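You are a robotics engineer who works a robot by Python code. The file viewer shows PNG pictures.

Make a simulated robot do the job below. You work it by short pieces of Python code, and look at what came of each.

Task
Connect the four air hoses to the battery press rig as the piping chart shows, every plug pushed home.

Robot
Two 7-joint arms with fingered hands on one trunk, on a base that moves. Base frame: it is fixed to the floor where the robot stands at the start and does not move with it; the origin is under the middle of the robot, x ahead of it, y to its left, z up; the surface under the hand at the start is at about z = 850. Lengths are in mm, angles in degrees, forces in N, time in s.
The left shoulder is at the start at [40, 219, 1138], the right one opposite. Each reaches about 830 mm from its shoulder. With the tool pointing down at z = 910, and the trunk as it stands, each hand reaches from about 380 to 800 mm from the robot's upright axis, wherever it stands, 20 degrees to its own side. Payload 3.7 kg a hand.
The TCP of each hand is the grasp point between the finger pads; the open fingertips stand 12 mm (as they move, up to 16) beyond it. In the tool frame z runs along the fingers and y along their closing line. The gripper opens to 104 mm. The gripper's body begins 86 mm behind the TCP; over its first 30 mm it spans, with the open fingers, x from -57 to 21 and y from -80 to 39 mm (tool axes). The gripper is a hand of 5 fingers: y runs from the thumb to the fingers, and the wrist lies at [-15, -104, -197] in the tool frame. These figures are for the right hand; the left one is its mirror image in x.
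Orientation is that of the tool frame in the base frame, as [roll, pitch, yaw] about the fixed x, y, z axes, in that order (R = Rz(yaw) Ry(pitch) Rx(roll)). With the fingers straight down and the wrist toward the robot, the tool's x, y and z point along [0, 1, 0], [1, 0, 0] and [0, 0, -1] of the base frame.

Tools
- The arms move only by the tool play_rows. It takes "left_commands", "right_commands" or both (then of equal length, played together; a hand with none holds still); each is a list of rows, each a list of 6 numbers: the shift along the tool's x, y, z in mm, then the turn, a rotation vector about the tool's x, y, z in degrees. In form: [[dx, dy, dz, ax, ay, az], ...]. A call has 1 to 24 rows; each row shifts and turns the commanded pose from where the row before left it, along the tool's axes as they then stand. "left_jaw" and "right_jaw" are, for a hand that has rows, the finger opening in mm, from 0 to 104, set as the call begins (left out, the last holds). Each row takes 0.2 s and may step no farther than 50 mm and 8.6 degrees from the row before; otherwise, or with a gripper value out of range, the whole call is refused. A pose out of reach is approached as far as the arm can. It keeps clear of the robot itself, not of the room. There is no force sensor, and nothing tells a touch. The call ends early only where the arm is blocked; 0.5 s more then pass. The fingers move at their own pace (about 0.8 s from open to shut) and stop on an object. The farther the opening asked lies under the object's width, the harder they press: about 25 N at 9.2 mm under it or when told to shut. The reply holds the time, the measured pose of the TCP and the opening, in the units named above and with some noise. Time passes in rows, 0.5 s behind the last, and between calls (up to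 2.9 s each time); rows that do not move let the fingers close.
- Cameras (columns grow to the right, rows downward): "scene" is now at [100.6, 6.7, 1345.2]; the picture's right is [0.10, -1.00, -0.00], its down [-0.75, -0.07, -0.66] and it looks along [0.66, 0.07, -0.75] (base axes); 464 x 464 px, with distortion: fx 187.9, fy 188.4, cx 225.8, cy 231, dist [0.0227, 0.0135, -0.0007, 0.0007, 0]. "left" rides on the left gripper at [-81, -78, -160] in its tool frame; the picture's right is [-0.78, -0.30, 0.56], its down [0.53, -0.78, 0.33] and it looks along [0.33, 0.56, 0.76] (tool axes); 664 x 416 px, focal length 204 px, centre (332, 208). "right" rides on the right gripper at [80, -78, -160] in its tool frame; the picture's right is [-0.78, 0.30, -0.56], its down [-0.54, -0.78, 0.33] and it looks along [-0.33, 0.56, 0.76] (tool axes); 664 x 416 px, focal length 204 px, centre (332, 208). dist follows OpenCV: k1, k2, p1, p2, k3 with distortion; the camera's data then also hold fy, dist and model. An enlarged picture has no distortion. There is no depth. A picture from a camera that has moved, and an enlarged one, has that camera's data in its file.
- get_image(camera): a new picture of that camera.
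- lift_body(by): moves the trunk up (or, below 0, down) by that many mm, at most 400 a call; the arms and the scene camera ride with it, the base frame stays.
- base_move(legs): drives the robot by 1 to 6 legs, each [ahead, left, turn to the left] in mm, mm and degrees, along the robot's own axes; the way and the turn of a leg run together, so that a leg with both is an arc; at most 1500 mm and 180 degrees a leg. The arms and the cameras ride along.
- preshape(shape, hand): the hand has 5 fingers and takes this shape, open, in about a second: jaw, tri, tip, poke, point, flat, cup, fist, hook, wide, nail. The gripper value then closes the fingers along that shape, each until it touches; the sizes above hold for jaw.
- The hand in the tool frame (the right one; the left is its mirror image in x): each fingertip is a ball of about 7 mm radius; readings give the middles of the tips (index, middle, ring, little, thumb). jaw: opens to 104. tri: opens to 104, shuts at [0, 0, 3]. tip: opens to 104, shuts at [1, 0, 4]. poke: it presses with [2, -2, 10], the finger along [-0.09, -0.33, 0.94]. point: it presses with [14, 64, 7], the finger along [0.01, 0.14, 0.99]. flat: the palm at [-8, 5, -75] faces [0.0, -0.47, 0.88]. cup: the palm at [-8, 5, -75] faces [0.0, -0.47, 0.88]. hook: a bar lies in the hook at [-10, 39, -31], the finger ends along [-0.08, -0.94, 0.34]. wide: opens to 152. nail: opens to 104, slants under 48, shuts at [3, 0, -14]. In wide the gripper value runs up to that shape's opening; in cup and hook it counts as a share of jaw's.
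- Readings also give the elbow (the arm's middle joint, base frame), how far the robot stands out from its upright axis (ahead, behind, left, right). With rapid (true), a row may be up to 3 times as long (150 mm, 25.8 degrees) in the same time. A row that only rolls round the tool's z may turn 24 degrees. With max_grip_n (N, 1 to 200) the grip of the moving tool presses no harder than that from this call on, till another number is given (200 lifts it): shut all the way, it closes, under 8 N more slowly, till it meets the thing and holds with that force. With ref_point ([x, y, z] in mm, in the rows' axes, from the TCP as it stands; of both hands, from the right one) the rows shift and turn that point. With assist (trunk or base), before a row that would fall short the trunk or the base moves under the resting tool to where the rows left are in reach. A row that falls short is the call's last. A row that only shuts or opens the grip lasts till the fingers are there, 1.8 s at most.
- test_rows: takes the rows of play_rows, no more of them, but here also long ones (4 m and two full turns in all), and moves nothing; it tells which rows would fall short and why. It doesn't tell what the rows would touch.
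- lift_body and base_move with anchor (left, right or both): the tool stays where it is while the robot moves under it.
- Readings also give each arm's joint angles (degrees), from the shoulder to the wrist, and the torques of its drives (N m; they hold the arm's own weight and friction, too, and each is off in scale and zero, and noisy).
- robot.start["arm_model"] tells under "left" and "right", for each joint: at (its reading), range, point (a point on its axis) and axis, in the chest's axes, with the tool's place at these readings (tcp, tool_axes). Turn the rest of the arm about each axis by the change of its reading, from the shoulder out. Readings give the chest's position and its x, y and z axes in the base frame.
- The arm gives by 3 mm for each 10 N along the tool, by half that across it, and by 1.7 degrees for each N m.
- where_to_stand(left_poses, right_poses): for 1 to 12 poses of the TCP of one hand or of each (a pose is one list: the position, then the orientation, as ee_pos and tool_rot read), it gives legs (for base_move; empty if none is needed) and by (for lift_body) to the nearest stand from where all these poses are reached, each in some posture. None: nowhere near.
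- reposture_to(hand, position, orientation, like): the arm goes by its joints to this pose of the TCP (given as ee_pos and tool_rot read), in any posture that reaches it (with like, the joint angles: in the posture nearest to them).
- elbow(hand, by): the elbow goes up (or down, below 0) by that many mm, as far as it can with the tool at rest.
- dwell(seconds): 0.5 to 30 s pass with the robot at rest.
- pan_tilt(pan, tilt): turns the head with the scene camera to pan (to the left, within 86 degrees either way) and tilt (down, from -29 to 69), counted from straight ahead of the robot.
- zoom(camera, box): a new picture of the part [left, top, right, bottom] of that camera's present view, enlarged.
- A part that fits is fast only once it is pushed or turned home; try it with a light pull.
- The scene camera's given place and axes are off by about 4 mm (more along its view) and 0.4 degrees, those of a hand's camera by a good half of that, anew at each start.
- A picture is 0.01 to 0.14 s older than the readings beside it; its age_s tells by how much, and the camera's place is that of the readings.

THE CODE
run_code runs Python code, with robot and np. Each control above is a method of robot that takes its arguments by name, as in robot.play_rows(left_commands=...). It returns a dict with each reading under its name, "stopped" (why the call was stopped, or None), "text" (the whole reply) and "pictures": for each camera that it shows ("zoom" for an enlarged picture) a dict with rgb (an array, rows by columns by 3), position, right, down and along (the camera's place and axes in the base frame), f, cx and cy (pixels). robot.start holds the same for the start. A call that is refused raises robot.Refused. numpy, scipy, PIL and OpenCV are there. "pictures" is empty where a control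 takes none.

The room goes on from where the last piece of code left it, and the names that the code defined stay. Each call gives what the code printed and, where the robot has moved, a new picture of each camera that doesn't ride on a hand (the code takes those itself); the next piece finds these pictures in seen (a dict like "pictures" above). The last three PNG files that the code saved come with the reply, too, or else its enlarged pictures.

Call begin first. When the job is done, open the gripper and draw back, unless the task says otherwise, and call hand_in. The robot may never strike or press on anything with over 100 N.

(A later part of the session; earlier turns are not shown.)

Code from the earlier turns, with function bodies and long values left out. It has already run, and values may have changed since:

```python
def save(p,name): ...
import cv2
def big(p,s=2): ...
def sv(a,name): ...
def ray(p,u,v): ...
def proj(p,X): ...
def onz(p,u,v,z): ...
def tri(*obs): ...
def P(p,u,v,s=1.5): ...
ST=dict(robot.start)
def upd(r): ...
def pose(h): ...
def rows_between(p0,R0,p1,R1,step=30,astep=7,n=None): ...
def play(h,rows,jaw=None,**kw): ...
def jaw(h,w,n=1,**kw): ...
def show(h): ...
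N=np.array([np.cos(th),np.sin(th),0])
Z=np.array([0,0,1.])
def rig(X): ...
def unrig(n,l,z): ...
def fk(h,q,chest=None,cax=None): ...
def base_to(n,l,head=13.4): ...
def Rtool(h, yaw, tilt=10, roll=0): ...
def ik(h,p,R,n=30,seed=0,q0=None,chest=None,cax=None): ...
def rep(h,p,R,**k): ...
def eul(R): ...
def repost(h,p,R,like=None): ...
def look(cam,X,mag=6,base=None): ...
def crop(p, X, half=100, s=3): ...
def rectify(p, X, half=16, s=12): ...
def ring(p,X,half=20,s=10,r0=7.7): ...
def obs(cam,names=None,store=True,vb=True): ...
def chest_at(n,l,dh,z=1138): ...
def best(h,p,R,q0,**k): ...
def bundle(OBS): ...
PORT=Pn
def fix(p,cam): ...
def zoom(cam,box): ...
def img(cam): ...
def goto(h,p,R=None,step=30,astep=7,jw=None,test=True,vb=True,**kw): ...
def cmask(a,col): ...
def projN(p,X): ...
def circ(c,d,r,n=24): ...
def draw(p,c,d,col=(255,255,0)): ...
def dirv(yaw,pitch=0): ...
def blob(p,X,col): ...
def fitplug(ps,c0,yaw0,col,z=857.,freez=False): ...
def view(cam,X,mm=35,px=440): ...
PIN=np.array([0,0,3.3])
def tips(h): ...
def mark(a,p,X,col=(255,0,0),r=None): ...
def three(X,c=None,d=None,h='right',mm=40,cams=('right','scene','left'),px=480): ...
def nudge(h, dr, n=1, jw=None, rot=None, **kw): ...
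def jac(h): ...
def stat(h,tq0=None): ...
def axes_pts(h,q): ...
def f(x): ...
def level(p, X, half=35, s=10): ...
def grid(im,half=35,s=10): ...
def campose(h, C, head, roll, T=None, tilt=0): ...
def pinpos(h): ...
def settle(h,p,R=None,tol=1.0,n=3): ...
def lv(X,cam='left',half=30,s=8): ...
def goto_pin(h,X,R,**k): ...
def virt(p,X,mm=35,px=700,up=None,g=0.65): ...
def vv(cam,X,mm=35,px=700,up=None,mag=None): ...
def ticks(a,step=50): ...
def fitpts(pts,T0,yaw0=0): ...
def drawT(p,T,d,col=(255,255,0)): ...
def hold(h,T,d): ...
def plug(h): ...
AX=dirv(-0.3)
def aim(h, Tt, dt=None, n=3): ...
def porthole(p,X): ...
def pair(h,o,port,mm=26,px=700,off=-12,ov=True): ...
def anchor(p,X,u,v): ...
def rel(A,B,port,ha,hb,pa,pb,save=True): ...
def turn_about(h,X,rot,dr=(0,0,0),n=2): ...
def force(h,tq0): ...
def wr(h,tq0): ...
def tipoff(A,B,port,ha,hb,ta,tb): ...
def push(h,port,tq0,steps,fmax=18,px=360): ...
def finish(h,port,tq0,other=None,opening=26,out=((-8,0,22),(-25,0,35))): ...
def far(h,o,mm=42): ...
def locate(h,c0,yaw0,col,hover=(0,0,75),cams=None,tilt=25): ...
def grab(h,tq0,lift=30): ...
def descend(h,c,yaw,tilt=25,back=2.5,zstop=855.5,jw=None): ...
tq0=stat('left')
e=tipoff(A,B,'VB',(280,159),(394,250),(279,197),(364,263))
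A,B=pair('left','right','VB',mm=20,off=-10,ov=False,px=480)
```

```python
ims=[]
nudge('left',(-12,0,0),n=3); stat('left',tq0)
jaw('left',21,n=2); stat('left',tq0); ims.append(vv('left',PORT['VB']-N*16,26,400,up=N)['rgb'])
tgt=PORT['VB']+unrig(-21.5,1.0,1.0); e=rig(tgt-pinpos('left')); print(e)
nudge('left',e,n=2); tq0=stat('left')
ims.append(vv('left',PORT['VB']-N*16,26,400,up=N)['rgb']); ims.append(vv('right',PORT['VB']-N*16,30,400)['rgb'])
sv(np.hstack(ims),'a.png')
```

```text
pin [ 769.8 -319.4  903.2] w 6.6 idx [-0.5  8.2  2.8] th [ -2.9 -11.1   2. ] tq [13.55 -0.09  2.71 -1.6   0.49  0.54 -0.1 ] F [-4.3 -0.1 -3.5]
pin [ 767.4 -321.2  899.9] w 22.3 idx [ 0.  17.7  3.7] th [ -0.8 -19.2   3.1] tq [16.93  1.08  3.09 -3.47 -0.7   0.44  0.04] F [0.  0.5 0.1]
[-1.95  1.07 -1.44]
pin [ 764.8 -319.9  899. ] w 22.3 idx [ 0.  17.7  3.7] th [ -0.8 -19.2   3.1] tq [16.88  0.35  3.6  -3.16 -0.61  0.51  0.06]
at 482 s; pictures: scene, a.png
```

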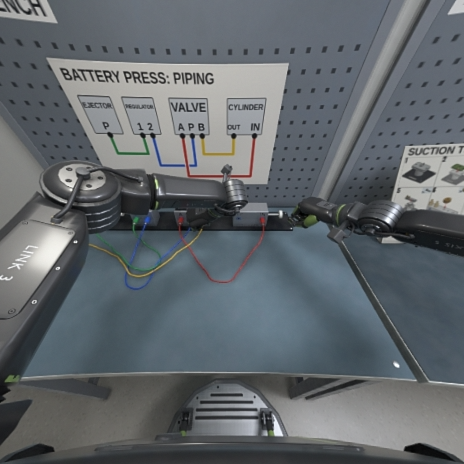

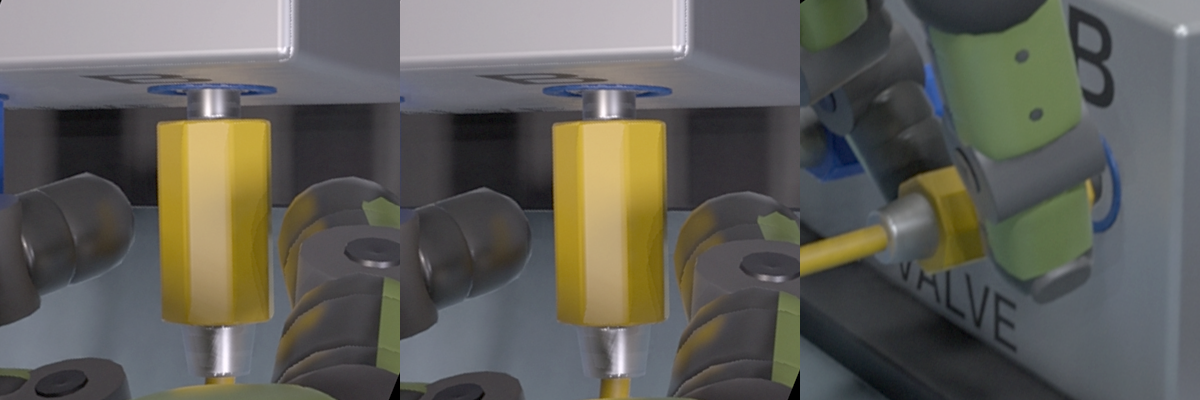

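```python
nudge('left',(0,0,-1.2))
jaw('left',0,max_grip_n=8); jaw('left',0,n=2,max_grip_n=200); stat('left',tq0)
push('left','VB',tq0,[(5,0,-0.4),(4,0,-0.4),(3,0,-0.3),(3,0,0)],fmax=19)
```

```text
pin [ 762.6 -320.3  897.8] w 8.4 idx [-1.3 10.2  4. ] th [ -0.1 -13.6   1.6] tq [15.93  0.32  2.88 -2.95 -0.59  0.2   0.06] F [ 1.4 -0.2 -2.4]
pin [ 765.8 -319.8  899.1] F [ 9.  -0.8 -2. ] w 8.4
pin [ 767.5 -319.   898.5] F [15.  -1.2 -3.1] w 8.4
pin [ 768.2 -319.2  898.8] F [18.9 -1.1 -4.3] w 8.3
pin [ 770.4 -319.5  899.9] F [21.2 -1.4 -5.9] w 8.5
at 487 s; pictures: scene, a.png
```

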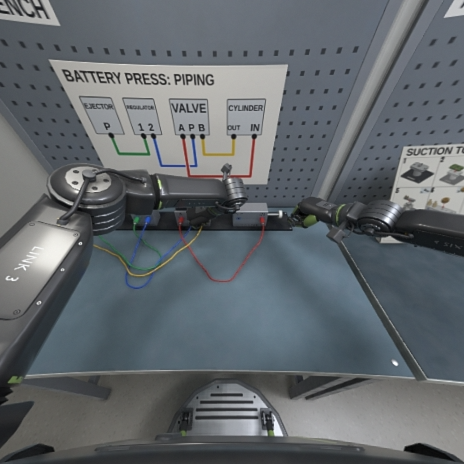

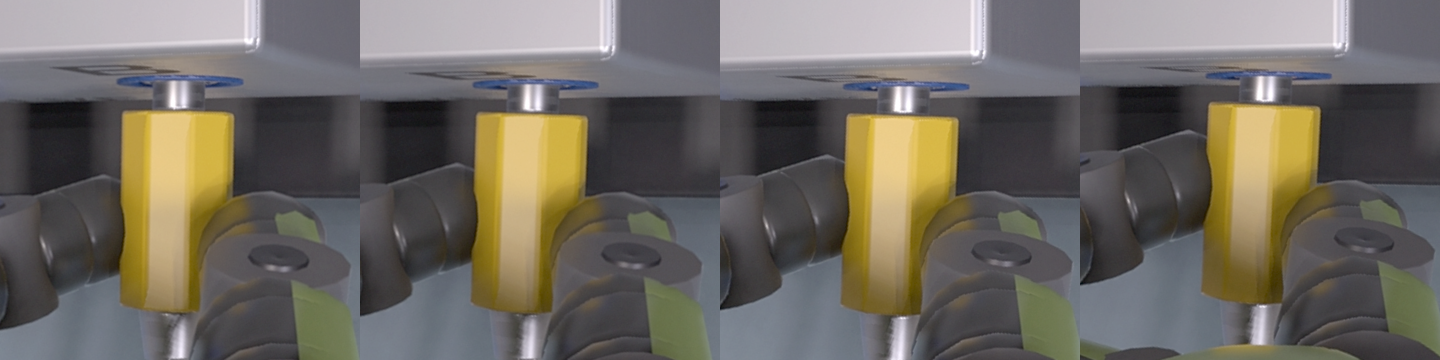

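```python
push('left','VB',tq0,[(0,-1.3,1.0),(0,0,1.2),(1.5,-0.7,0)],fmax=24)
sv(vv('right',PORT['VB']-N*16,30,500)['rgb'],'b.png')
```

```text
pin [ 770.9 -319.7  900. ] F [18.9 -2.4 -4.5] w 8.5
pin [ 771.2 -319.9  899.5] F [21.2 -3.2 -4.2] w 8.5
pin [ 771.8 -318.7  898.9] F [22.4 -4.  -5.4] w 8.4
at 489 s; pictures: scene, a.png, b.png
```

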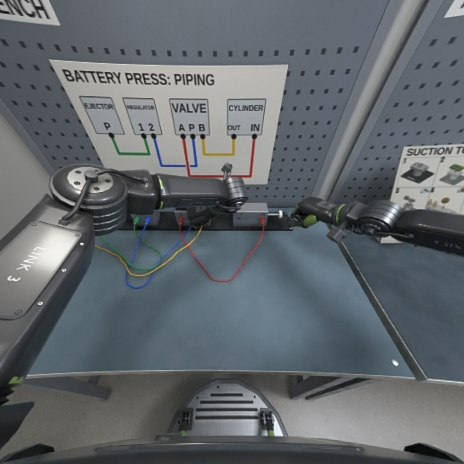

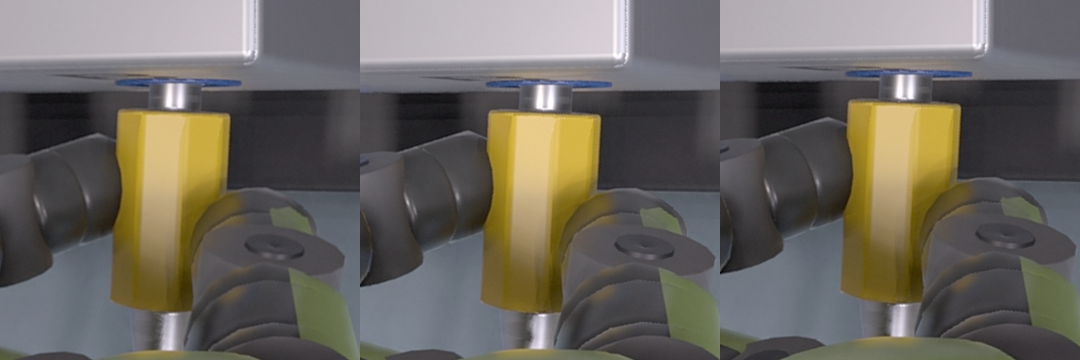

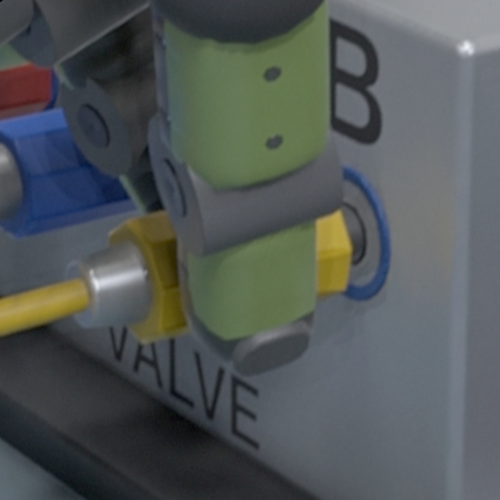

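```python
nudge('left',(-11,1.5,0),n=3); stat('left',tq0)
jaw('left',22,n=2); stat('left',tq0)
R=Rtool('left',7,25,12); tgt=PORT['VB']+unrig(-22.5,0.8,1.5)
goto_pin('left',tgt,R,step=3,astep=3); settle('left',tgt-R@PIN,tol=0.8); tq0=stat('left')
sv(np.hstack([vv('left',PORT['VB']-N*20,32,500,up=N)['rgb'],vv('right',PORT['VB']-N*20,40,500)['rgb']]),'a.png')
```

```text
pin [ 770.2 -319.7  899.6] w 8.4 idx [-1.3 10.2  4. ] th [  4.9 -12.4   2.2] tq [16.03  1.32  2.65 -2.77 -0.94 -0.38  0.03] F [ 4.8 -0.7 -4.2]
pin [ 770.3 -318.5  897.8] w 24.2 idx [-0.2 18.8  4.2] th [  0.5 -19.1   2.6] tq [16.41  1.05  3.27 -3.07 -0.74  0.45  0.06] F [ 1.2  0.6 -1.2]
left at [ 763.24 -322.05  902.4 ] err [ 0.1 -0.9  0.5] ang 0.4 w 24.1 q [  92.   -8. -114.   53. -114.  108.  -20.]
pin [ 764.9 -321.4  898.5] w 24.1 idx [-0.1 17.3  3.8] th [  0.5 -19.1   2.6] tq [16.85  0.57  2.29 -2.43 -0.81  0.57  0.08]
at 495 s; pictures: scene, a.png
```

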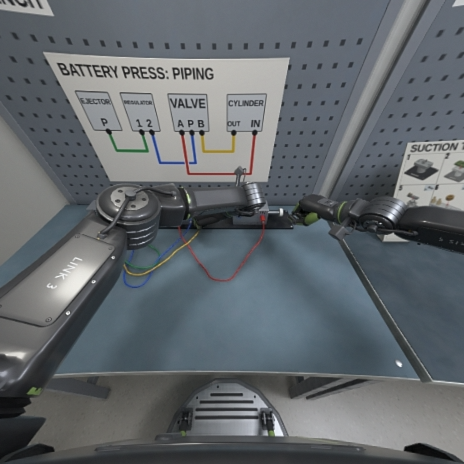

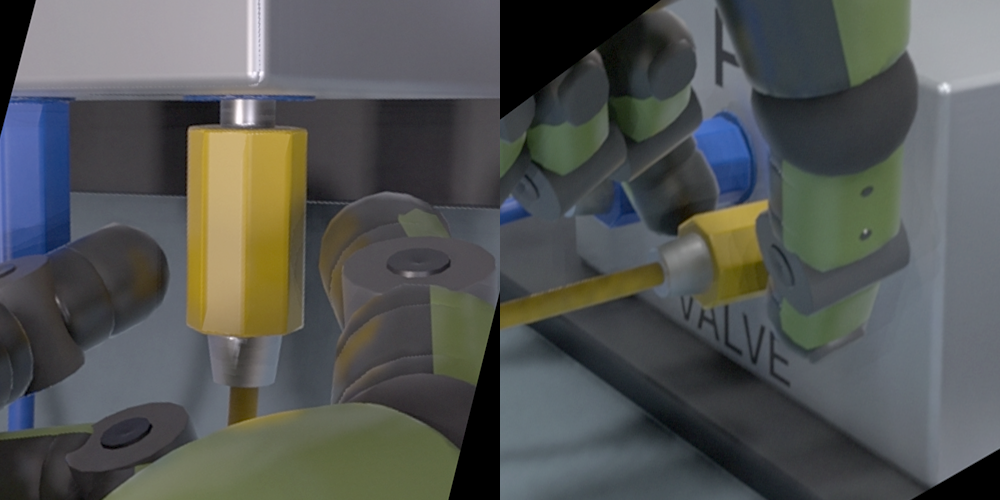

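```python
jaw('left',0,max_grip_n=8); jaw('left',0,n=2,max_grip_n=200); stat('left',tq0)
push('left','VB',tq0,[(0,0,0),(5,0,0),(4,-0.3,0),(3,-0.3,0),(2.5,0,0)],fmax=19); stat('left',tq0)
```

```text
pin [ 764.9 -321.2  898.6] w 9.0 idx [-0.9 10.6  4.3] th [ -0.4 -10.8   2.2] tq [16.95  0.17  1.93 -2.88 -0.78  0.63  0.09] F [-0.2  0.1  0.1]
pin [ 764.9 -321.2  898.6] F [-0.6  0.2 -0.4] w 9.3
pin [ 765.7 -321.2  900.1] F [ 7.4 -0.8 -0.7] w 9.2
pin [ 767.9 -321.2  900.2] F [14.4 -1.7 -1.7] w 8.9
pin [ 771.2 -321.9  899.8] F [12.9 -1.9 -1.9] w 8.8
pin [ 771.8 -321.9  898.8] F [17.1 -1.4 -0.7] w 8.9
pin [ 771.8 -321.9  898.8] w 8.9 idx [-0.3 12.3  4.4] th [ 2.6 -9.5  2. ] tq [20.46  2.23  1.84 -4.02 -3.21 -2.15  0.52] F [17.1 -1.4 -0.7]
at 500 s; pictures: scene, a.png
```

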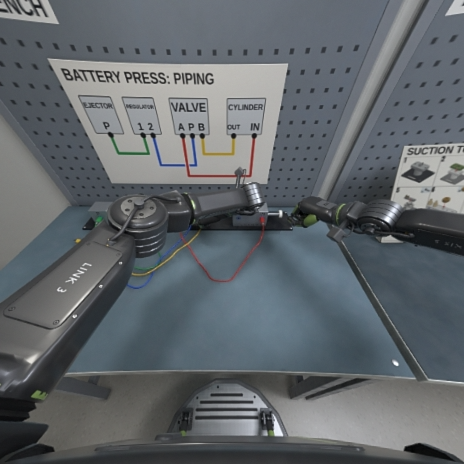

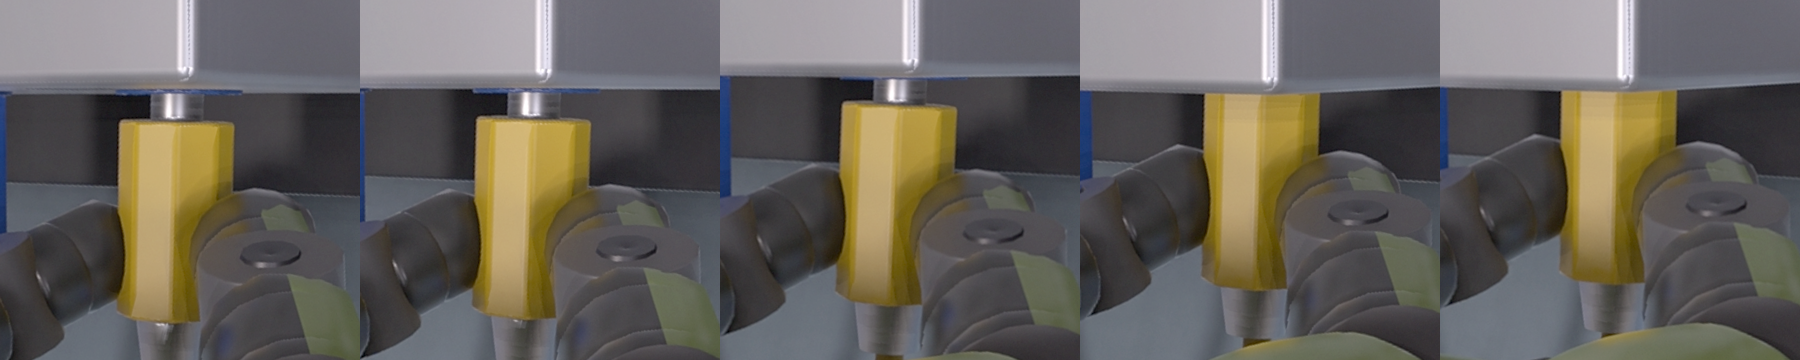

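```python
finish('left','VB',tq0,'right',opening=21,out=((-5,-3,22),(-25,0,45)))
goto_pin('left',unrig(690,-170,1000),Rtool('left',-50,25),step=25)
goto_pin('left',unrig(640,-10,1040),Rtool('left',-85,20),step=25)
goto_pin('right',unrig(640,-640,1020),Rtool('right',87,20),step=25)
upd(robot.base_move(legs=[[-40,0,0],[0,300,0]])); print(rig(np.array(ST['chest position'])),rig(pose('left')[0]),rig(pose('right')[0]))
Zs=zoom('scene',[100,180,360,330]); sv(big(Zs,2),'b.png')
```

```text
pull [-3.8  1.1  0.9] pin [ 768.8 -322.4  899.7]
released [-0.7 -1.6  0.4]
left at [ 692.18 -169.01 1003.4 ] err [ 3.1 -0.1  0.4] ang 0.5 w 22.8 q [ 118.   57. -115.  118. -121.   69.  -63.]
left at [ 636.77   -8.5  1042.8 ] err [-3.1  0.4 -0.3] ang 0.4 w 22.8 q [ 123.   85. -109.  102.  -82.   62. -151.]
right at [ 641.02 -645.22 1024.7 ] err [ 1.1 -4.1  1.6] ang 0.3 w 95.9 q [ 115.   71. -104.  118.  -98.   58. -119.]
[ 120.4  -104.75 1133.2 ] [ 588.3   299.41 1042.6 ] [ 601.36 -337.04 1023.4 ]
at 516 s; pictures: scene, a.png, b.png
```

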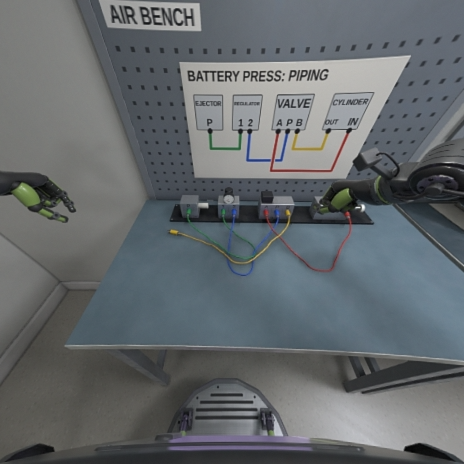

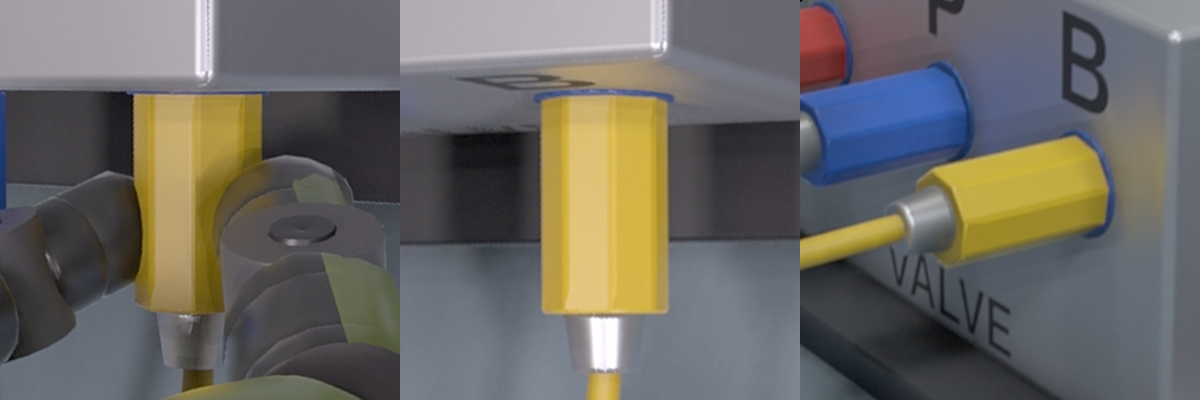

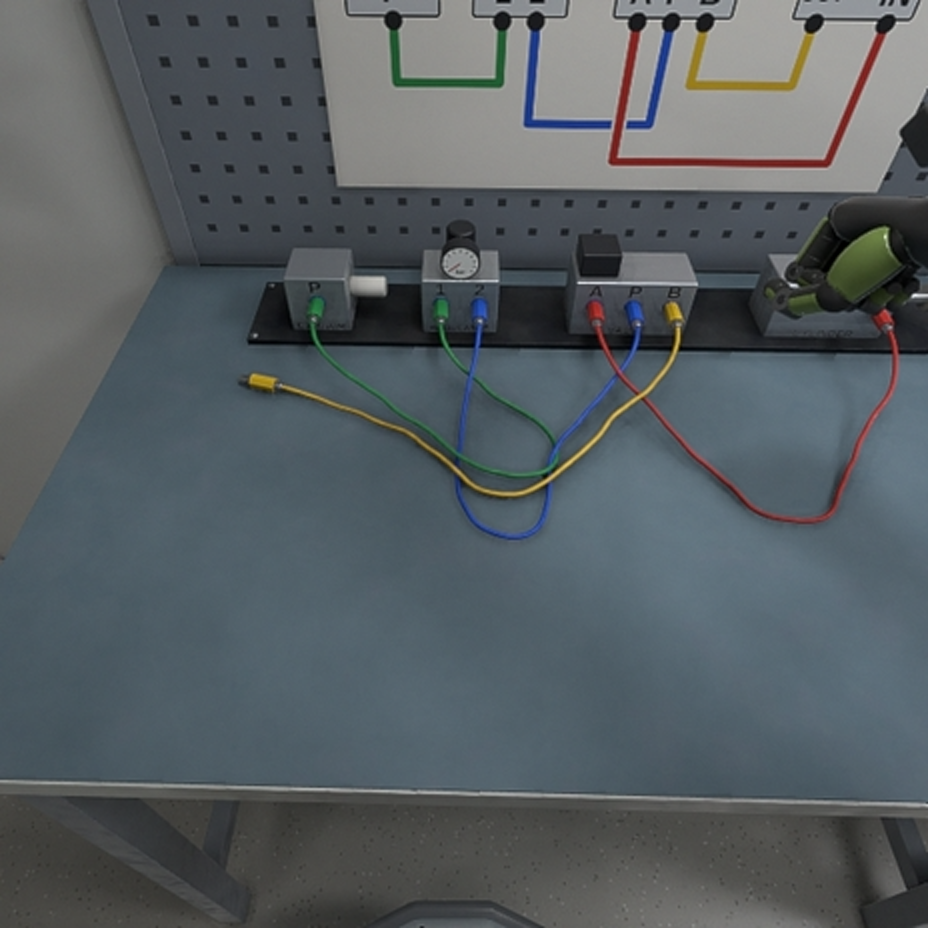

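```python
c0=onz(Zs,263/2,383/2,857); c,y=fitplug([view('scene',c0)],c0,78,'y')
jaw('left',28,n=3)
goto_pin('left',c+unrig(-25,50,80),Rtool('left',y-180,20),step=20)
A=view('left',c); y1,yaw=fitplug([A],c,y,'y')
sv(np.hstack([draw(A,y1,dirv(yaw),(255,0,0)),vv('left',y1,80,440,up=N)['rgb']]),'a.png')
```

```text
plug ['scene'] [708.35  97.65 857.  ] yaw 74.6 rms 0.39 bias [-0.58]
left at [683.4  144.97 941.8 ] err [-0.3 -3.8  1.7] ang 0.3 w 27.1 q [ 102.   57. -109.   88.  -71.   40. -167.]
plug ['left'] [707.83  97.39 857.  ] yaw 75.2 rms 0.17 bias [-0.19]
at 520 s; pictures: scene, a.png
```

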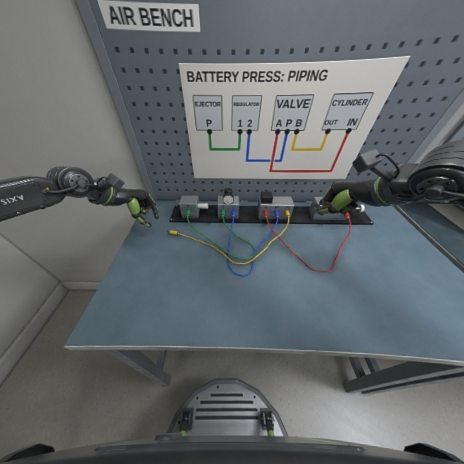

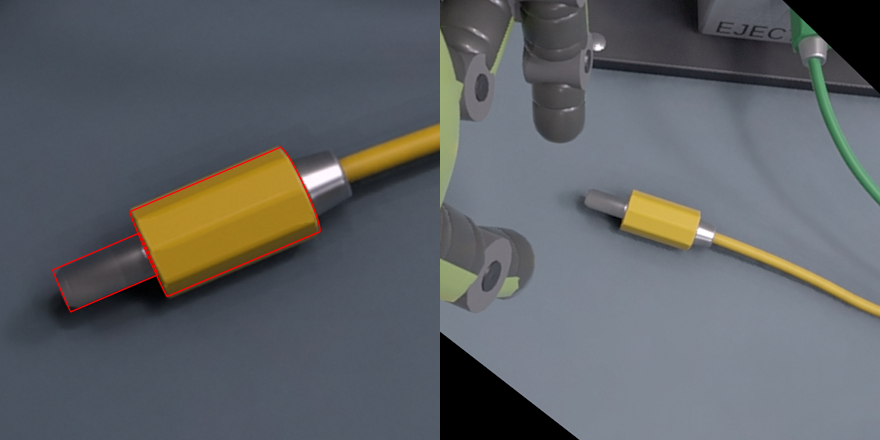

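```python
tq0=descend('left',y1,yaw-180,tilt=20,back=0)
a=view('left',y1,40,420)['rgb']
grab('left',tq0,lift=14)
b=view('left',pinpos('left'),40,420)['rgb']
sv(np.hstack([a,b]),'a.png')
```

```text
left at [710.07 100.27 888.1 ] err [ 2.   1.8 -2. ] ang 0.2 w 27.1 q [  97.   47. -114.   83.  -74.   32. -162.]
left at [706.73  99.22 873.4 ] err [-1.4  0.7 -0.7] ang 0.3 w 27.1 q [  96.   47. -114.   83.  -74.   30. -161.]
pin [708.   97.4 868.7] w 27.1 idx [ 0.  19.8  3.9] th [ -0.4 -21.5   3.4] tq [14.64 -0.92  5.51 -2.15  0.14 -0.98  0.04] 
pin [707.9  97.6 859. ] w 27.2 idx [ 0.  21.5  4.9] th [ -0.4 -21.5   3.4] tq [12.36 -1.55  3.93 -1.69 -0.07 -0.5  -0.04] F [ 0.2 -0.7 -4.6]
wr 0.53 steps 6
pin [707.9  97.9 859.7] w 7.8 idx [-1.5  9.6  4.8] th [ -2.3 -12.4   3. ] tq [12.57  0.    3.85 -1.72 -0.19 -0.61  0.02] F [ 0.3  0.5 -3.7]
pin [708.1  98.7 871.2] w 8.7 idx [-1.9  9.8  4.2] th [ -1.4 -12.9   3.3] tq [14.3  -0.65  5.31 -2.3   0.15 -0.88  0.08] F [-0.3  0.3 -0.2]
at 530 s; pictures: scene, a.png
```

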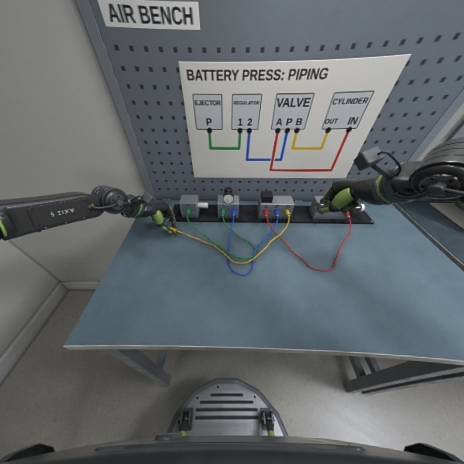

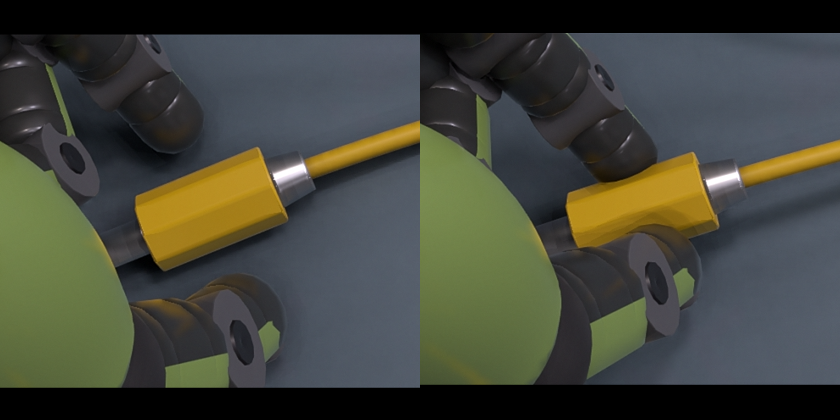

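```python
R=Rtool('left',-90,20)
goto_pin('left',unrig(575,55,872),R,step=10,astep=4); tq1=stat('left')
for i in range(8):
    nudge('left',(0,0,-2.5)); z=pinpos('left')[2]
    if z<860.5 or wr('left',tq1)>0.3: break
stat('left',tq1)
jaw('left',28,n=2); nudge('left',(0,0,40),n=4)
goto_pin('left',unrig(600,290,1010),Rtool('left',-88,20),step=25)
upd(robot.preshape(shape='tip',hand='right')); jaw('right',28,n=4)
upd(robot.preshape(shape='fist',hand='left'))
y1,yaw=locate('right',unrig(575,55,857),90,'y')
```

```text
left at [574.82  54.26 875.4 ] err [-0.2 -1.9  0.3] ang 0.5 w 9.1 q [  96.   58. -114.  124. -136.   45.  -88.]
pin [574.8  53.2 872.3] w 9.1 idx [-1.7 11.2  4. ] th [ -3.5 -12.4   2.9] tq [10.23 -0.18  4.93 -0.71 -0.5  -0.56  0.04] 
pin [575.9  54.2 858.3] w 9.4 idx [-1.7 11.2  4. ] th [ -3.5 -12.4   2.9] tq [10.05 -0.45  4.4  -0.81 -0.44 -0.53  0.01] F [ 0.3 -0.4 -1.2]
left at [ 600.71  291.52 1008.5 ] err [ 0.8  0.4 -4.6] ang 0.2 w 26.6 q [ 114.   83. -107.   99.  -80.   55. -158.]
plug ['scene'] [576.49  51.74 857.  ] yaw 88.4 rms 0.18 bias [-0.35]
right at [576.24   5.4  933.7 ] err [ 1.1  0.  -1.3] ang 0.3 w 28.7 q [  96.   14. -102.  110. -132.   66.  -60.]
plug ['right'] [578.64  50.3  857.  ] yaw 88.1 rms 0.13 bias [-0.17]
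at 551 s; pictures: scene, b.png
```

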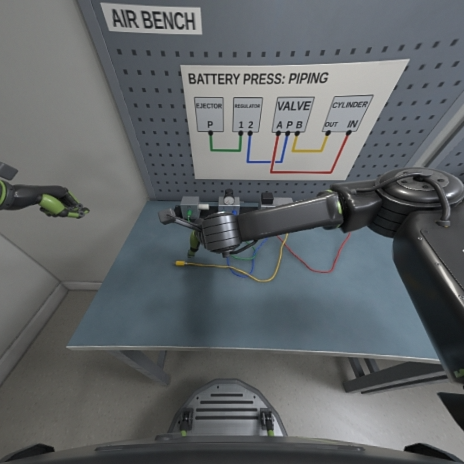

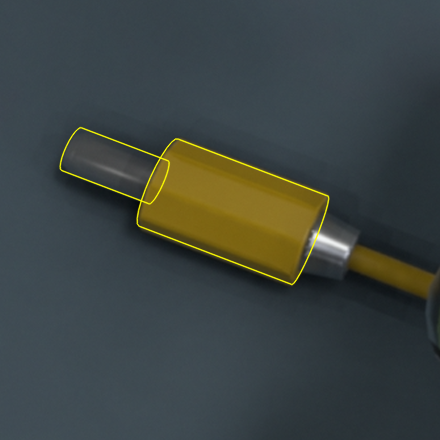

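```python
tq0=descend('right',y1,yaw)
ps=three(y1,y1,dirv(yaw),cams=('right','scene'),px=420)
```

```text
right at [578.44  47.44 891.3 ] err [0.8 0.5 1.3] ang 0.4 w 28.7 q [  90.    6. -104.  102. -138.   65.  -57.]
right at [576.27  46.52 873.4 ] err [-1.4 -0.5 -0.6] ang 0.5 w 28.7 q [  88.    6. -106.  101. -140.   64.  -56.]
pin [578.2  48.5 868. ] w 28.7 idx [-0.6 21.4  3.5] th [  0.  -22.4   3.1] tq [ 9.56 -0.78  7.07 -0.06 -0.56 -0.07 -0.1 ] 
pin [576.3  48.  859.7] w 29.5 idx [ 0.3 20.2  3.4] th [  1.8 -21.6   3.4] tq [ 8.13 -0.04  4.53 -0.18 -0.19  0.1  -0.24] F [ 0.7  0.1 -4.7]
wr 0.43 steps 7
at 558 s; pictures: scene, a.png
```

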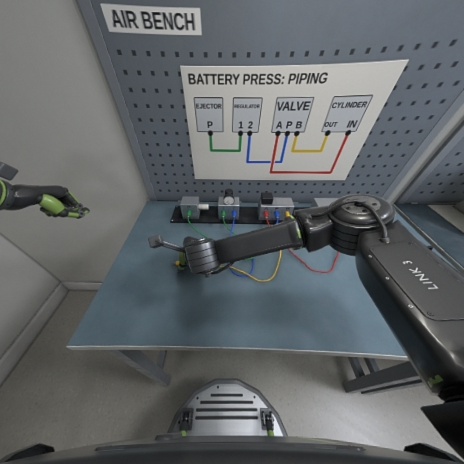

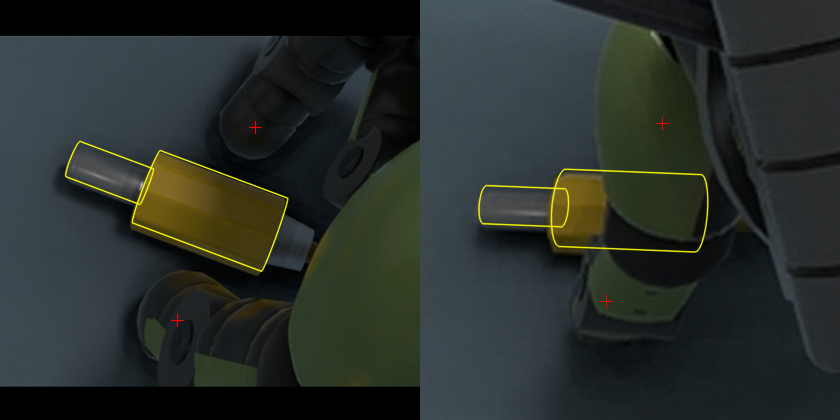

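```python
grab('right',tq0,lift=30)
goto_pin('right',unrig(590,-20,990),Rtool('right',85,25),step=12,astep=5); stat('right')
goto_pin('right',unrig(590,-130,1090),Rtool('right',75,25),step=12,astep=5); stat('right')
upd(robot.base_move(legs=[[0,-210,0],[42,0,0]])); print(rig(np.array(ST['chest position'])),rig(pose('left')[0])); stat('right')
a=img('scene')
goto_pin('right',unrig(630,-480,1070),Rtool('right',60,25),step=12,astep=5); stat('right')
b=img('scene')
sv(np.hstack([big(a,1.6),big(b,1.6)]),'a.png')
```

```text
pin [576.5  49.2 858.9] w 15.7 idx [ 0.7 12.6  1.8] th [  2.4 -11.    1.2] tq [ 8.45  0.37  5.08  0.19 -0.29  0.24 -0.12] F [-0.1 -1.4 -2.4]
pin [577.2  49.8 887.2] w 15.3 idx [ 0.7 12.6  1.8] th [  0.9 -10.9   2.7] tq [ 9.83  0.62  7.13 -0.24 -0.52 -0.02 -0.09] F [ 0.  -0.9  0.5]
right at [588.65 -20.17 988.9 ] err [-1.2  1.2 -4.1] ang 0.4 w 15.5 q [ 103.   19.  -99.  111. -124.   68.  -62.]
pin [588.8 -18.8 985.9] w 15.5 idx [ 0.7 12.6  1.8] th [  2.8 -12.1   1.4] tq [10.11 -0.18  7.55 -1.49 -0.51 -0.02 -0.11] 
right at [ 588.46 -133.61 1092.7 ] err [-1.2 -2.3 -0.3] ang 0.1 w 14.1 q [ 114.   36.  -92.  119. -108.   77.  -69.]
pin [ 588.8 -132.3 1089.7] w 14.1 idx [ 1.5 12.5  2.5] th [  0.3 -11.3   1.9] tq [ 8.51 -0.51  6.64 -2.55 -0.54 -0.2  -0.12] 
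[ 168.18 -315.87 1139.5 ] [ 648.13   79.77 1007.4 ]
pin [ 637.4 -344.1 1090.6] w 13.5 idx [ 1.5 12.5  2.5] th [  0.3 -11.3   1.9] tq [ 8.89 -0.49  7.07 -2.35 -0.58 -0.1   0.01] 
right at [ 627.07 -481.12 1071.  ] err [-2.2  0.1 -2. ] ang 0.1 w 13.9 q [ 115.   57.  -95.  130. -111.   82.  -66.]
pin [ 627.8 -479.9 1068. ] w 13.9 idx [ 1.1 12.3  3.4] th [  0.3 -11.3   1.9] tq [ 6.85 -3.67  6.43 -2.48 -0.57 -0.1  -0.08]
at 573 s; pictures: scene, a.png
```

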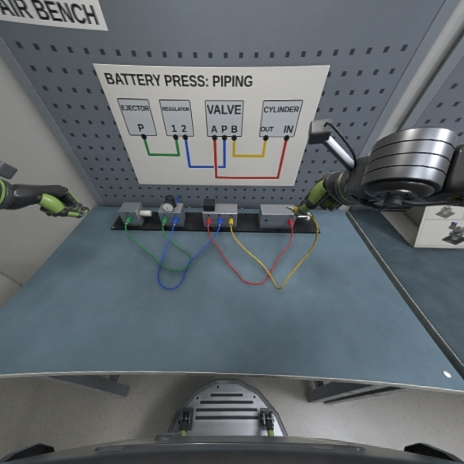

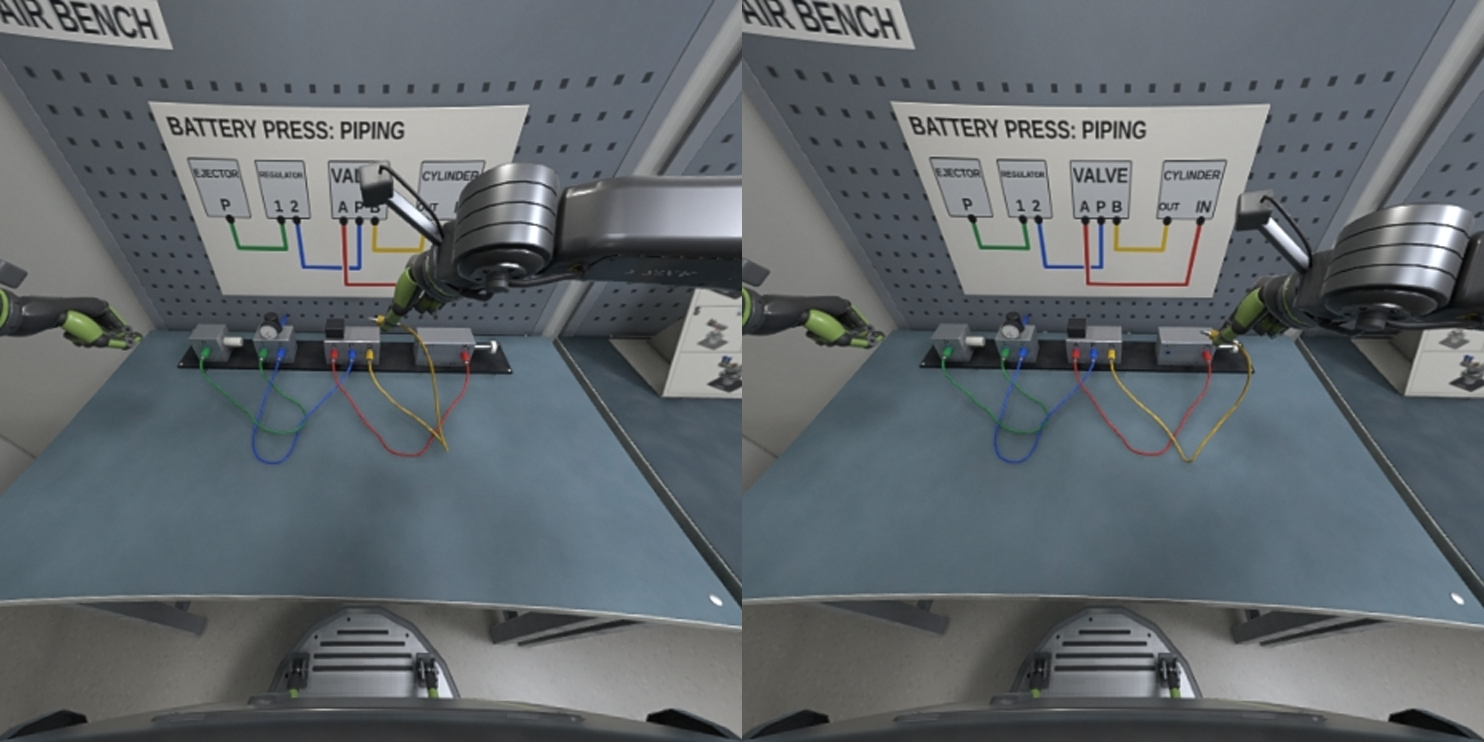

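```python
goto_pin('right',unrig(680,-465,960),Rtool('right',30,25),step=10,astep=4); stat('right')
goto_pin('right',PORT['OUT']-62*N+Z*4,Rtool('right',0,25,0),step=10,astep=4); stat('right')
p,R=campose('left',unrig(555,-130,1055),-35,24,PORT['OUT']); goto('left',p,R,step=25)
A,B=far('right','left')
```

```text
right at [ 679.19 -467.32  965.2 ] err [ 0.4 -1.6  2.2] ang 0.5 w 13.9 q [ 102.   37. -104.  118. -125.   97.  -30.]
pin [ 680.4 -466.6  962.2] w 13.9 idx [ 1.1 12.3  3.4] th [  0.3 -11.3   1.9] tq [ 8.95 -0.28  6.3  -0.47 -0.63  0.22 -0.1 ] 
right at [ 721.27 -447.74  903.8 ] err [-1.6  1.6 -0.6] ang 0.2 w 15.1 q [  95.   17. -109.   90. -116.  103.   -8.]
pin [ 722.7 -447.8  900.8] w 15.1 idx [ 0.6 11.1  2.6] th [ -0.4 -11.9   1.4] tq [11.13 -0.09  6.26 -0.68 -0.37  0.53 -0.02] 
tcp [ 713. -142.  941.] wrist [ 578.  -29. 1078.] px [443.  95.]
left at [ 714.52 -142.98  943.7 ] err [ 1.4 -1.1  3.1] ang 0.3 w 96.1 q [  97.   59. -109.  109. -127.   20. -139.]
at 582 s; pictures: scene, a.png
```

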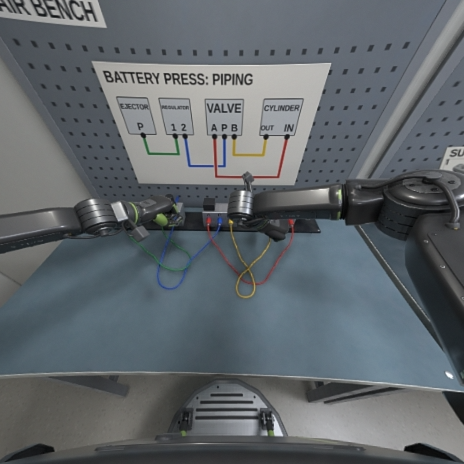

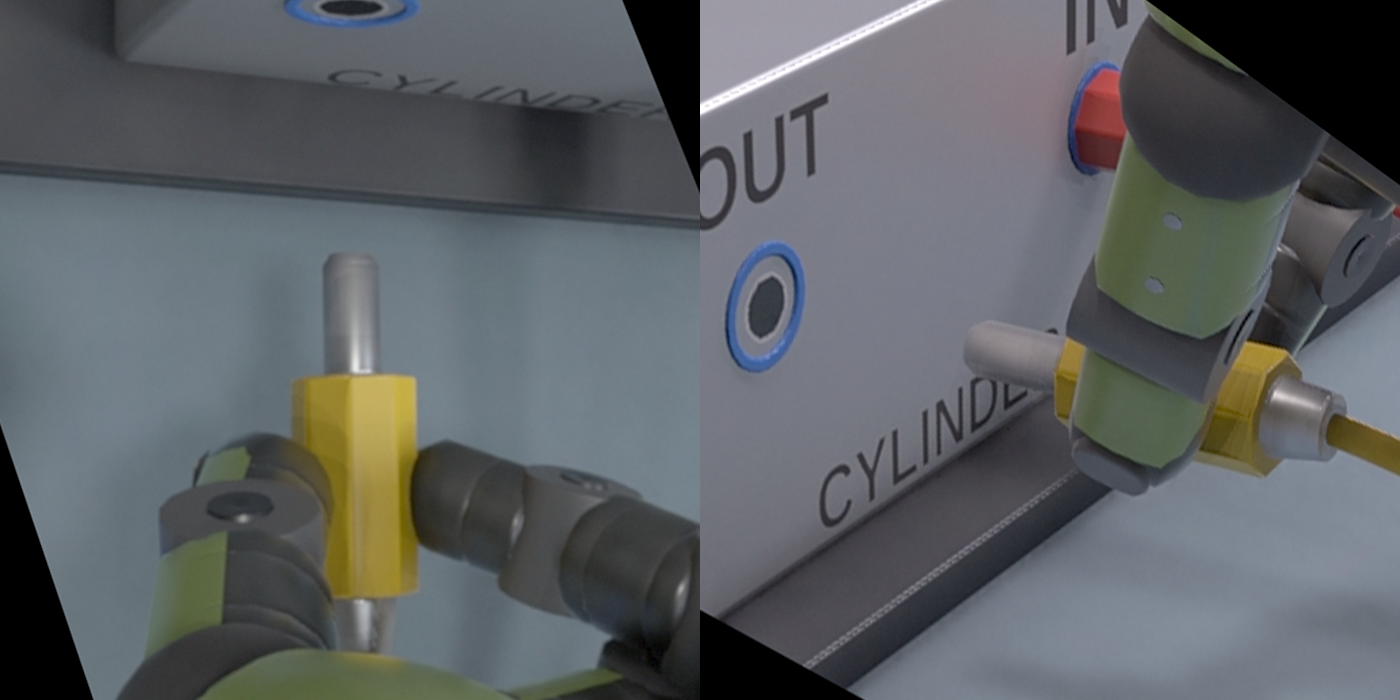

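```python
e,T,d=rel(A,B,'OUT',(351,7),(65,307),[(0,350,257),(15,354,382),(41,357,594)],[(0,278,346),(41,573,414),(48,624,428)],save=False)
hold('right',T,d)
aim('right',PORT['OUT']-AX*5,AX); tq0=stat('right')
A,B=pair('right','left','OUT',mm=26,off=-14,ov=False)
```

```text
tip [ 754.7 -449.   898.9] yaw -0.2 pitch -0.7 res [ 0.4 -0.1 -0.1 -0.4 -0.4  0.1 -0.3  0.1  0.2  0.   0.5 -0.2]
to hole [31.5 -0.3 -1.4]
in hand (array([26.88,  1.21, 18.63]), array([0.9 , 0.  , 0.43]))
tip now [ 780.4 -449.   898.2] dir [ 1.   -0.   -0.01]
pin [ 749.5 -447.8  900.5] w 12.7 idx [ 0.7 12.   2.8] th [  0.9 -12.2   2.8] tq [11.6   0.62  5.56 -1.43 -0.51  0.41 -0.07] 
right pred tip [350. 241.] port [350. 164.] | left pred tip [258. 318.] port [197. 310.] |
at 583 s; pictures: scene, a.png
```

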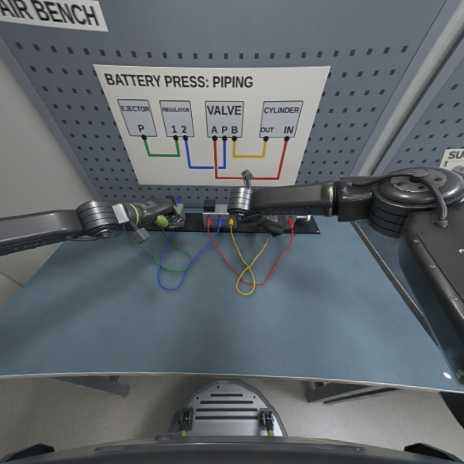

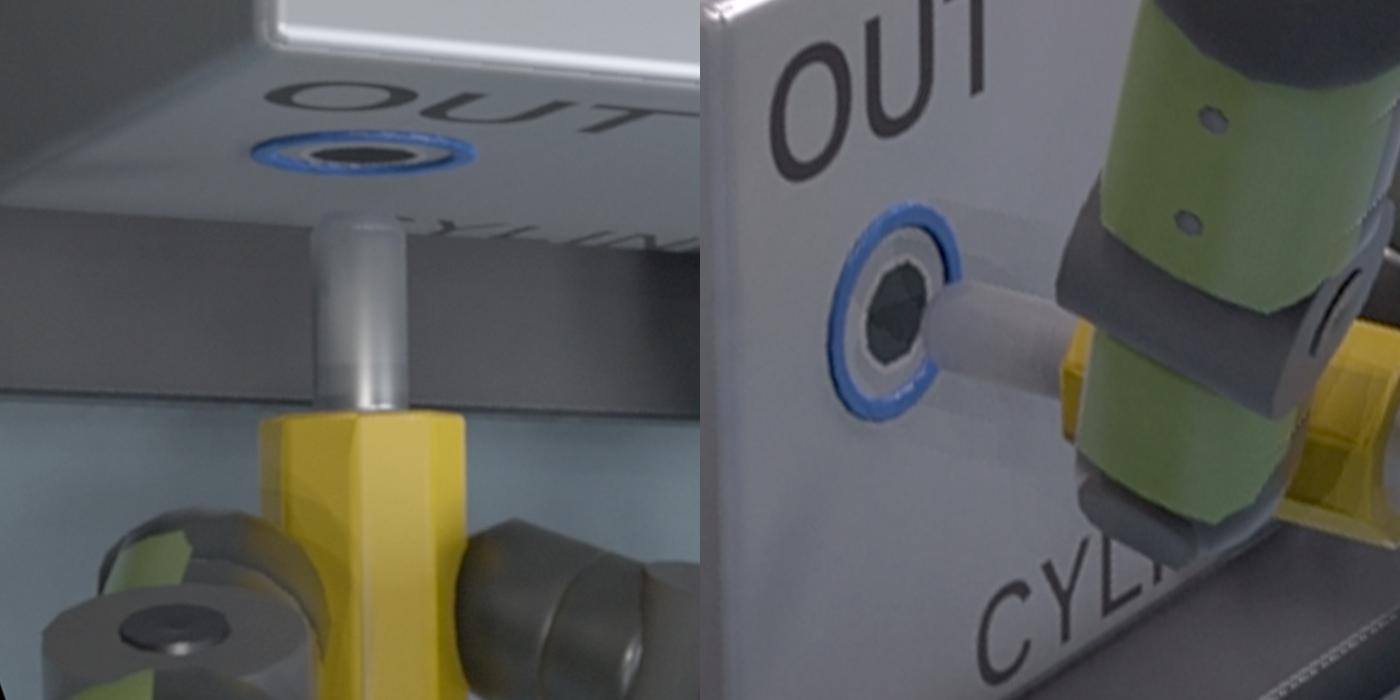

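```python
e=tipoff(A,B,'OUT',(363,155),(197,313),(358,216),(240,324))
nudge('right',(e[0]+2.8,e[1],e[2]),n=2); stat('right',tq0)
A,B=pair('right','left','OUT',mm=20,off=-10,ov=False,px=480)
```

```text
to hole [ 4.6 -0.7 -0.4] res [0.13 0.13]
pin [ 758.1 -448.8  899.7] w 13.6 idx [ 0.7 12.   2.8] th [  1.5 -12.4   2.3] tq [11.39 -0.12  5.57 -1.87 -0.67  0.39 -0.04] F [0.7 0.  0. ]
right pred tip [247.  90.] port [240. 121.] | left pred tip [121. 205.] port [142. 214.] |
at 584 s; pictures: scene, a.png
```

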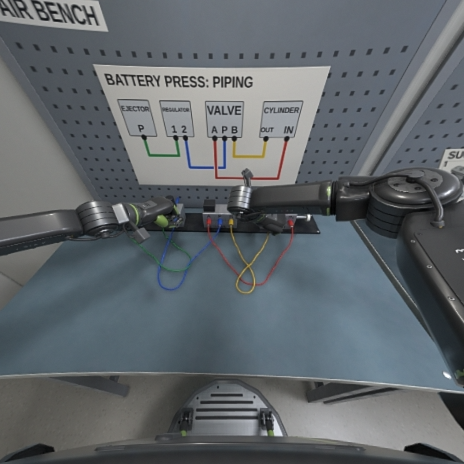

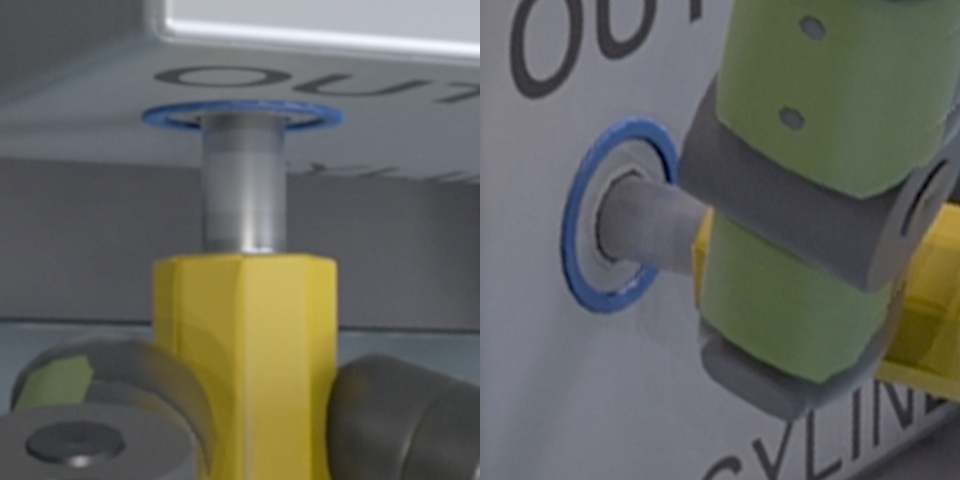

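```python
push('right','OUT',tq0,[5,5,(4,0.7,0),(4,0.5,0),3])
```

```text
pin [ 761.7 -451.3  899.8] F [ 4.   0.1 -0.7] w 13.9
pin [ 765.5 -449.1  899.7] F [ 6.4  0.2 -1. ] w 12.7
pin [ 766.2 -448.8  901.1] F [11.3  0.5 -1.6] w 12.9
pin [ 770.3 -447.7  900. ] F [13.9  0.4 -2.3] w 12.9
pin [ 774.2 -446.7  900.5] F [12.5  1.2 -2.3] w 12.8
at 586 s; pictures: scene, a.png
```

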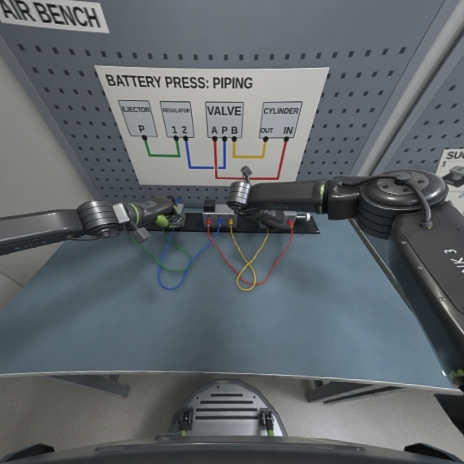

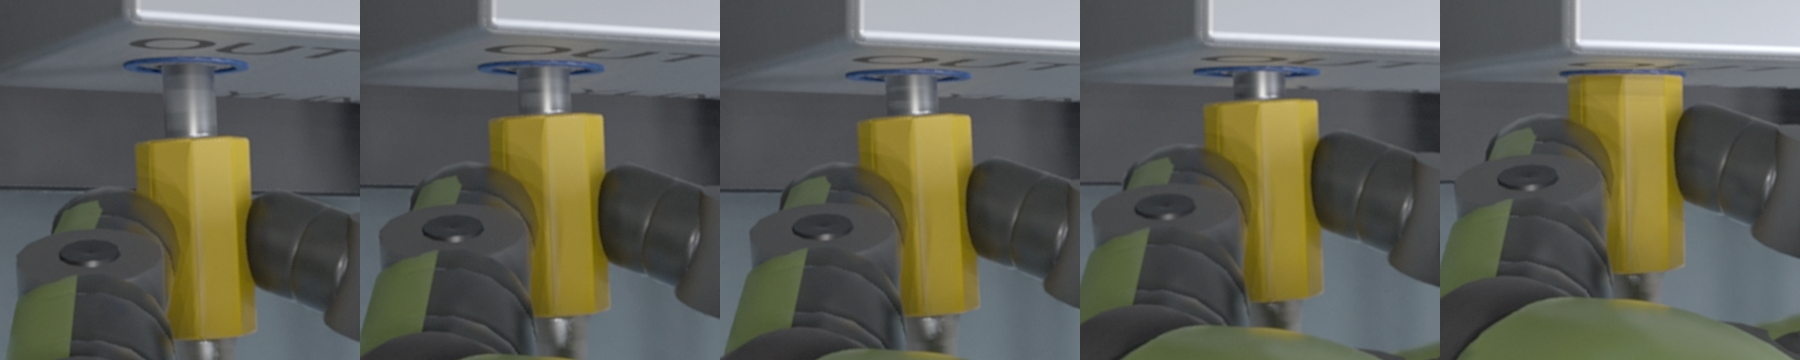

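```python
nudge('right',(1.5,0,0))
finish('right','OUT',tq0,'left',opening=24,out=((-5,0,22),(-25,0,45)))
IM={}
for n in ('OUT','IN'): IM[n]=vv('right',PORT[n]-N*14,26,380,up=N)['rgb']
goto_pin('left',unrig(690,10,1010),Rtool('left',-85,20),step=25)
goto_pin('right',unrig(740,-330,985),Rtool('right',0,25),step=20)
for n in ('VA','VP','VB'): IM[n]=vv('right',PORT[n]-N*14,26,380,up=N)['rgb']
goto_pin('right',unrig(660,-540,1030),Rtool('right',80,20),step=25)
goto_pin('left',unrig(740,-20,1010),Rtool('left',0,25),step=20)
for n in ('EP','R1','R2'): IM[n]=vv('left',PORT[n]-N*14,26,380,up=N)['rgb']
goto_pin('left',unrig(640,-10,1040),Rtool('left',-80,20),step=25)
ims=[]
for n in PORT:
    a=IM[n].copy(); cv2.putText(a,n,(8,370),cv2.FONT_HERSHEY_SIMPLEX,1,(255,255,255),2); ims.append(a)
sv(np.vstack([np.hstack(ims[:4]),np.hstack(ims[4:])]),'b.png')
```

```text
pull [-6.9  0.4  0.5] pin [ 771.5 -447.3  900.2]
released [-0.3  0.2  0.4]
left at [ 687.32   10.81 1009.7 ] err [-2.6 -0.3 -3.4] ang 0.3 w 96.1 q [ 113.   72. -108.  102.  -90.   51. -138.]
right at [ 740.34 -331.91  991.2 ] err [ 1.7 -1.9  3.2] ang 0.4 w 21.2 q [ 103.   -3. -105.   68. -106.  108.  -15.]
right at [ 657.23 -540.94 1030.7 ] err [-2.6  0.2 -2.4] ang 0.5 w 21.2 q [ 118.   68. -109.  119. -104.   59. -105.]
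left at [ 737.66  -21.23 1013.2 ] err [-0.9 -1.2  0.2] ang 0.2 w 96.1 q [ 110.   39. -109.   95. -115.  100.  -30.]
left at [ 640.8   -7.1 1043. ] err [ 1.   1.8 -0.1] ang 0.3 w 96.1 q [ 119.   77. -106.  114.  -95.   60. -125.]
at 606 s; pictures: scene, a.png, b.png
```

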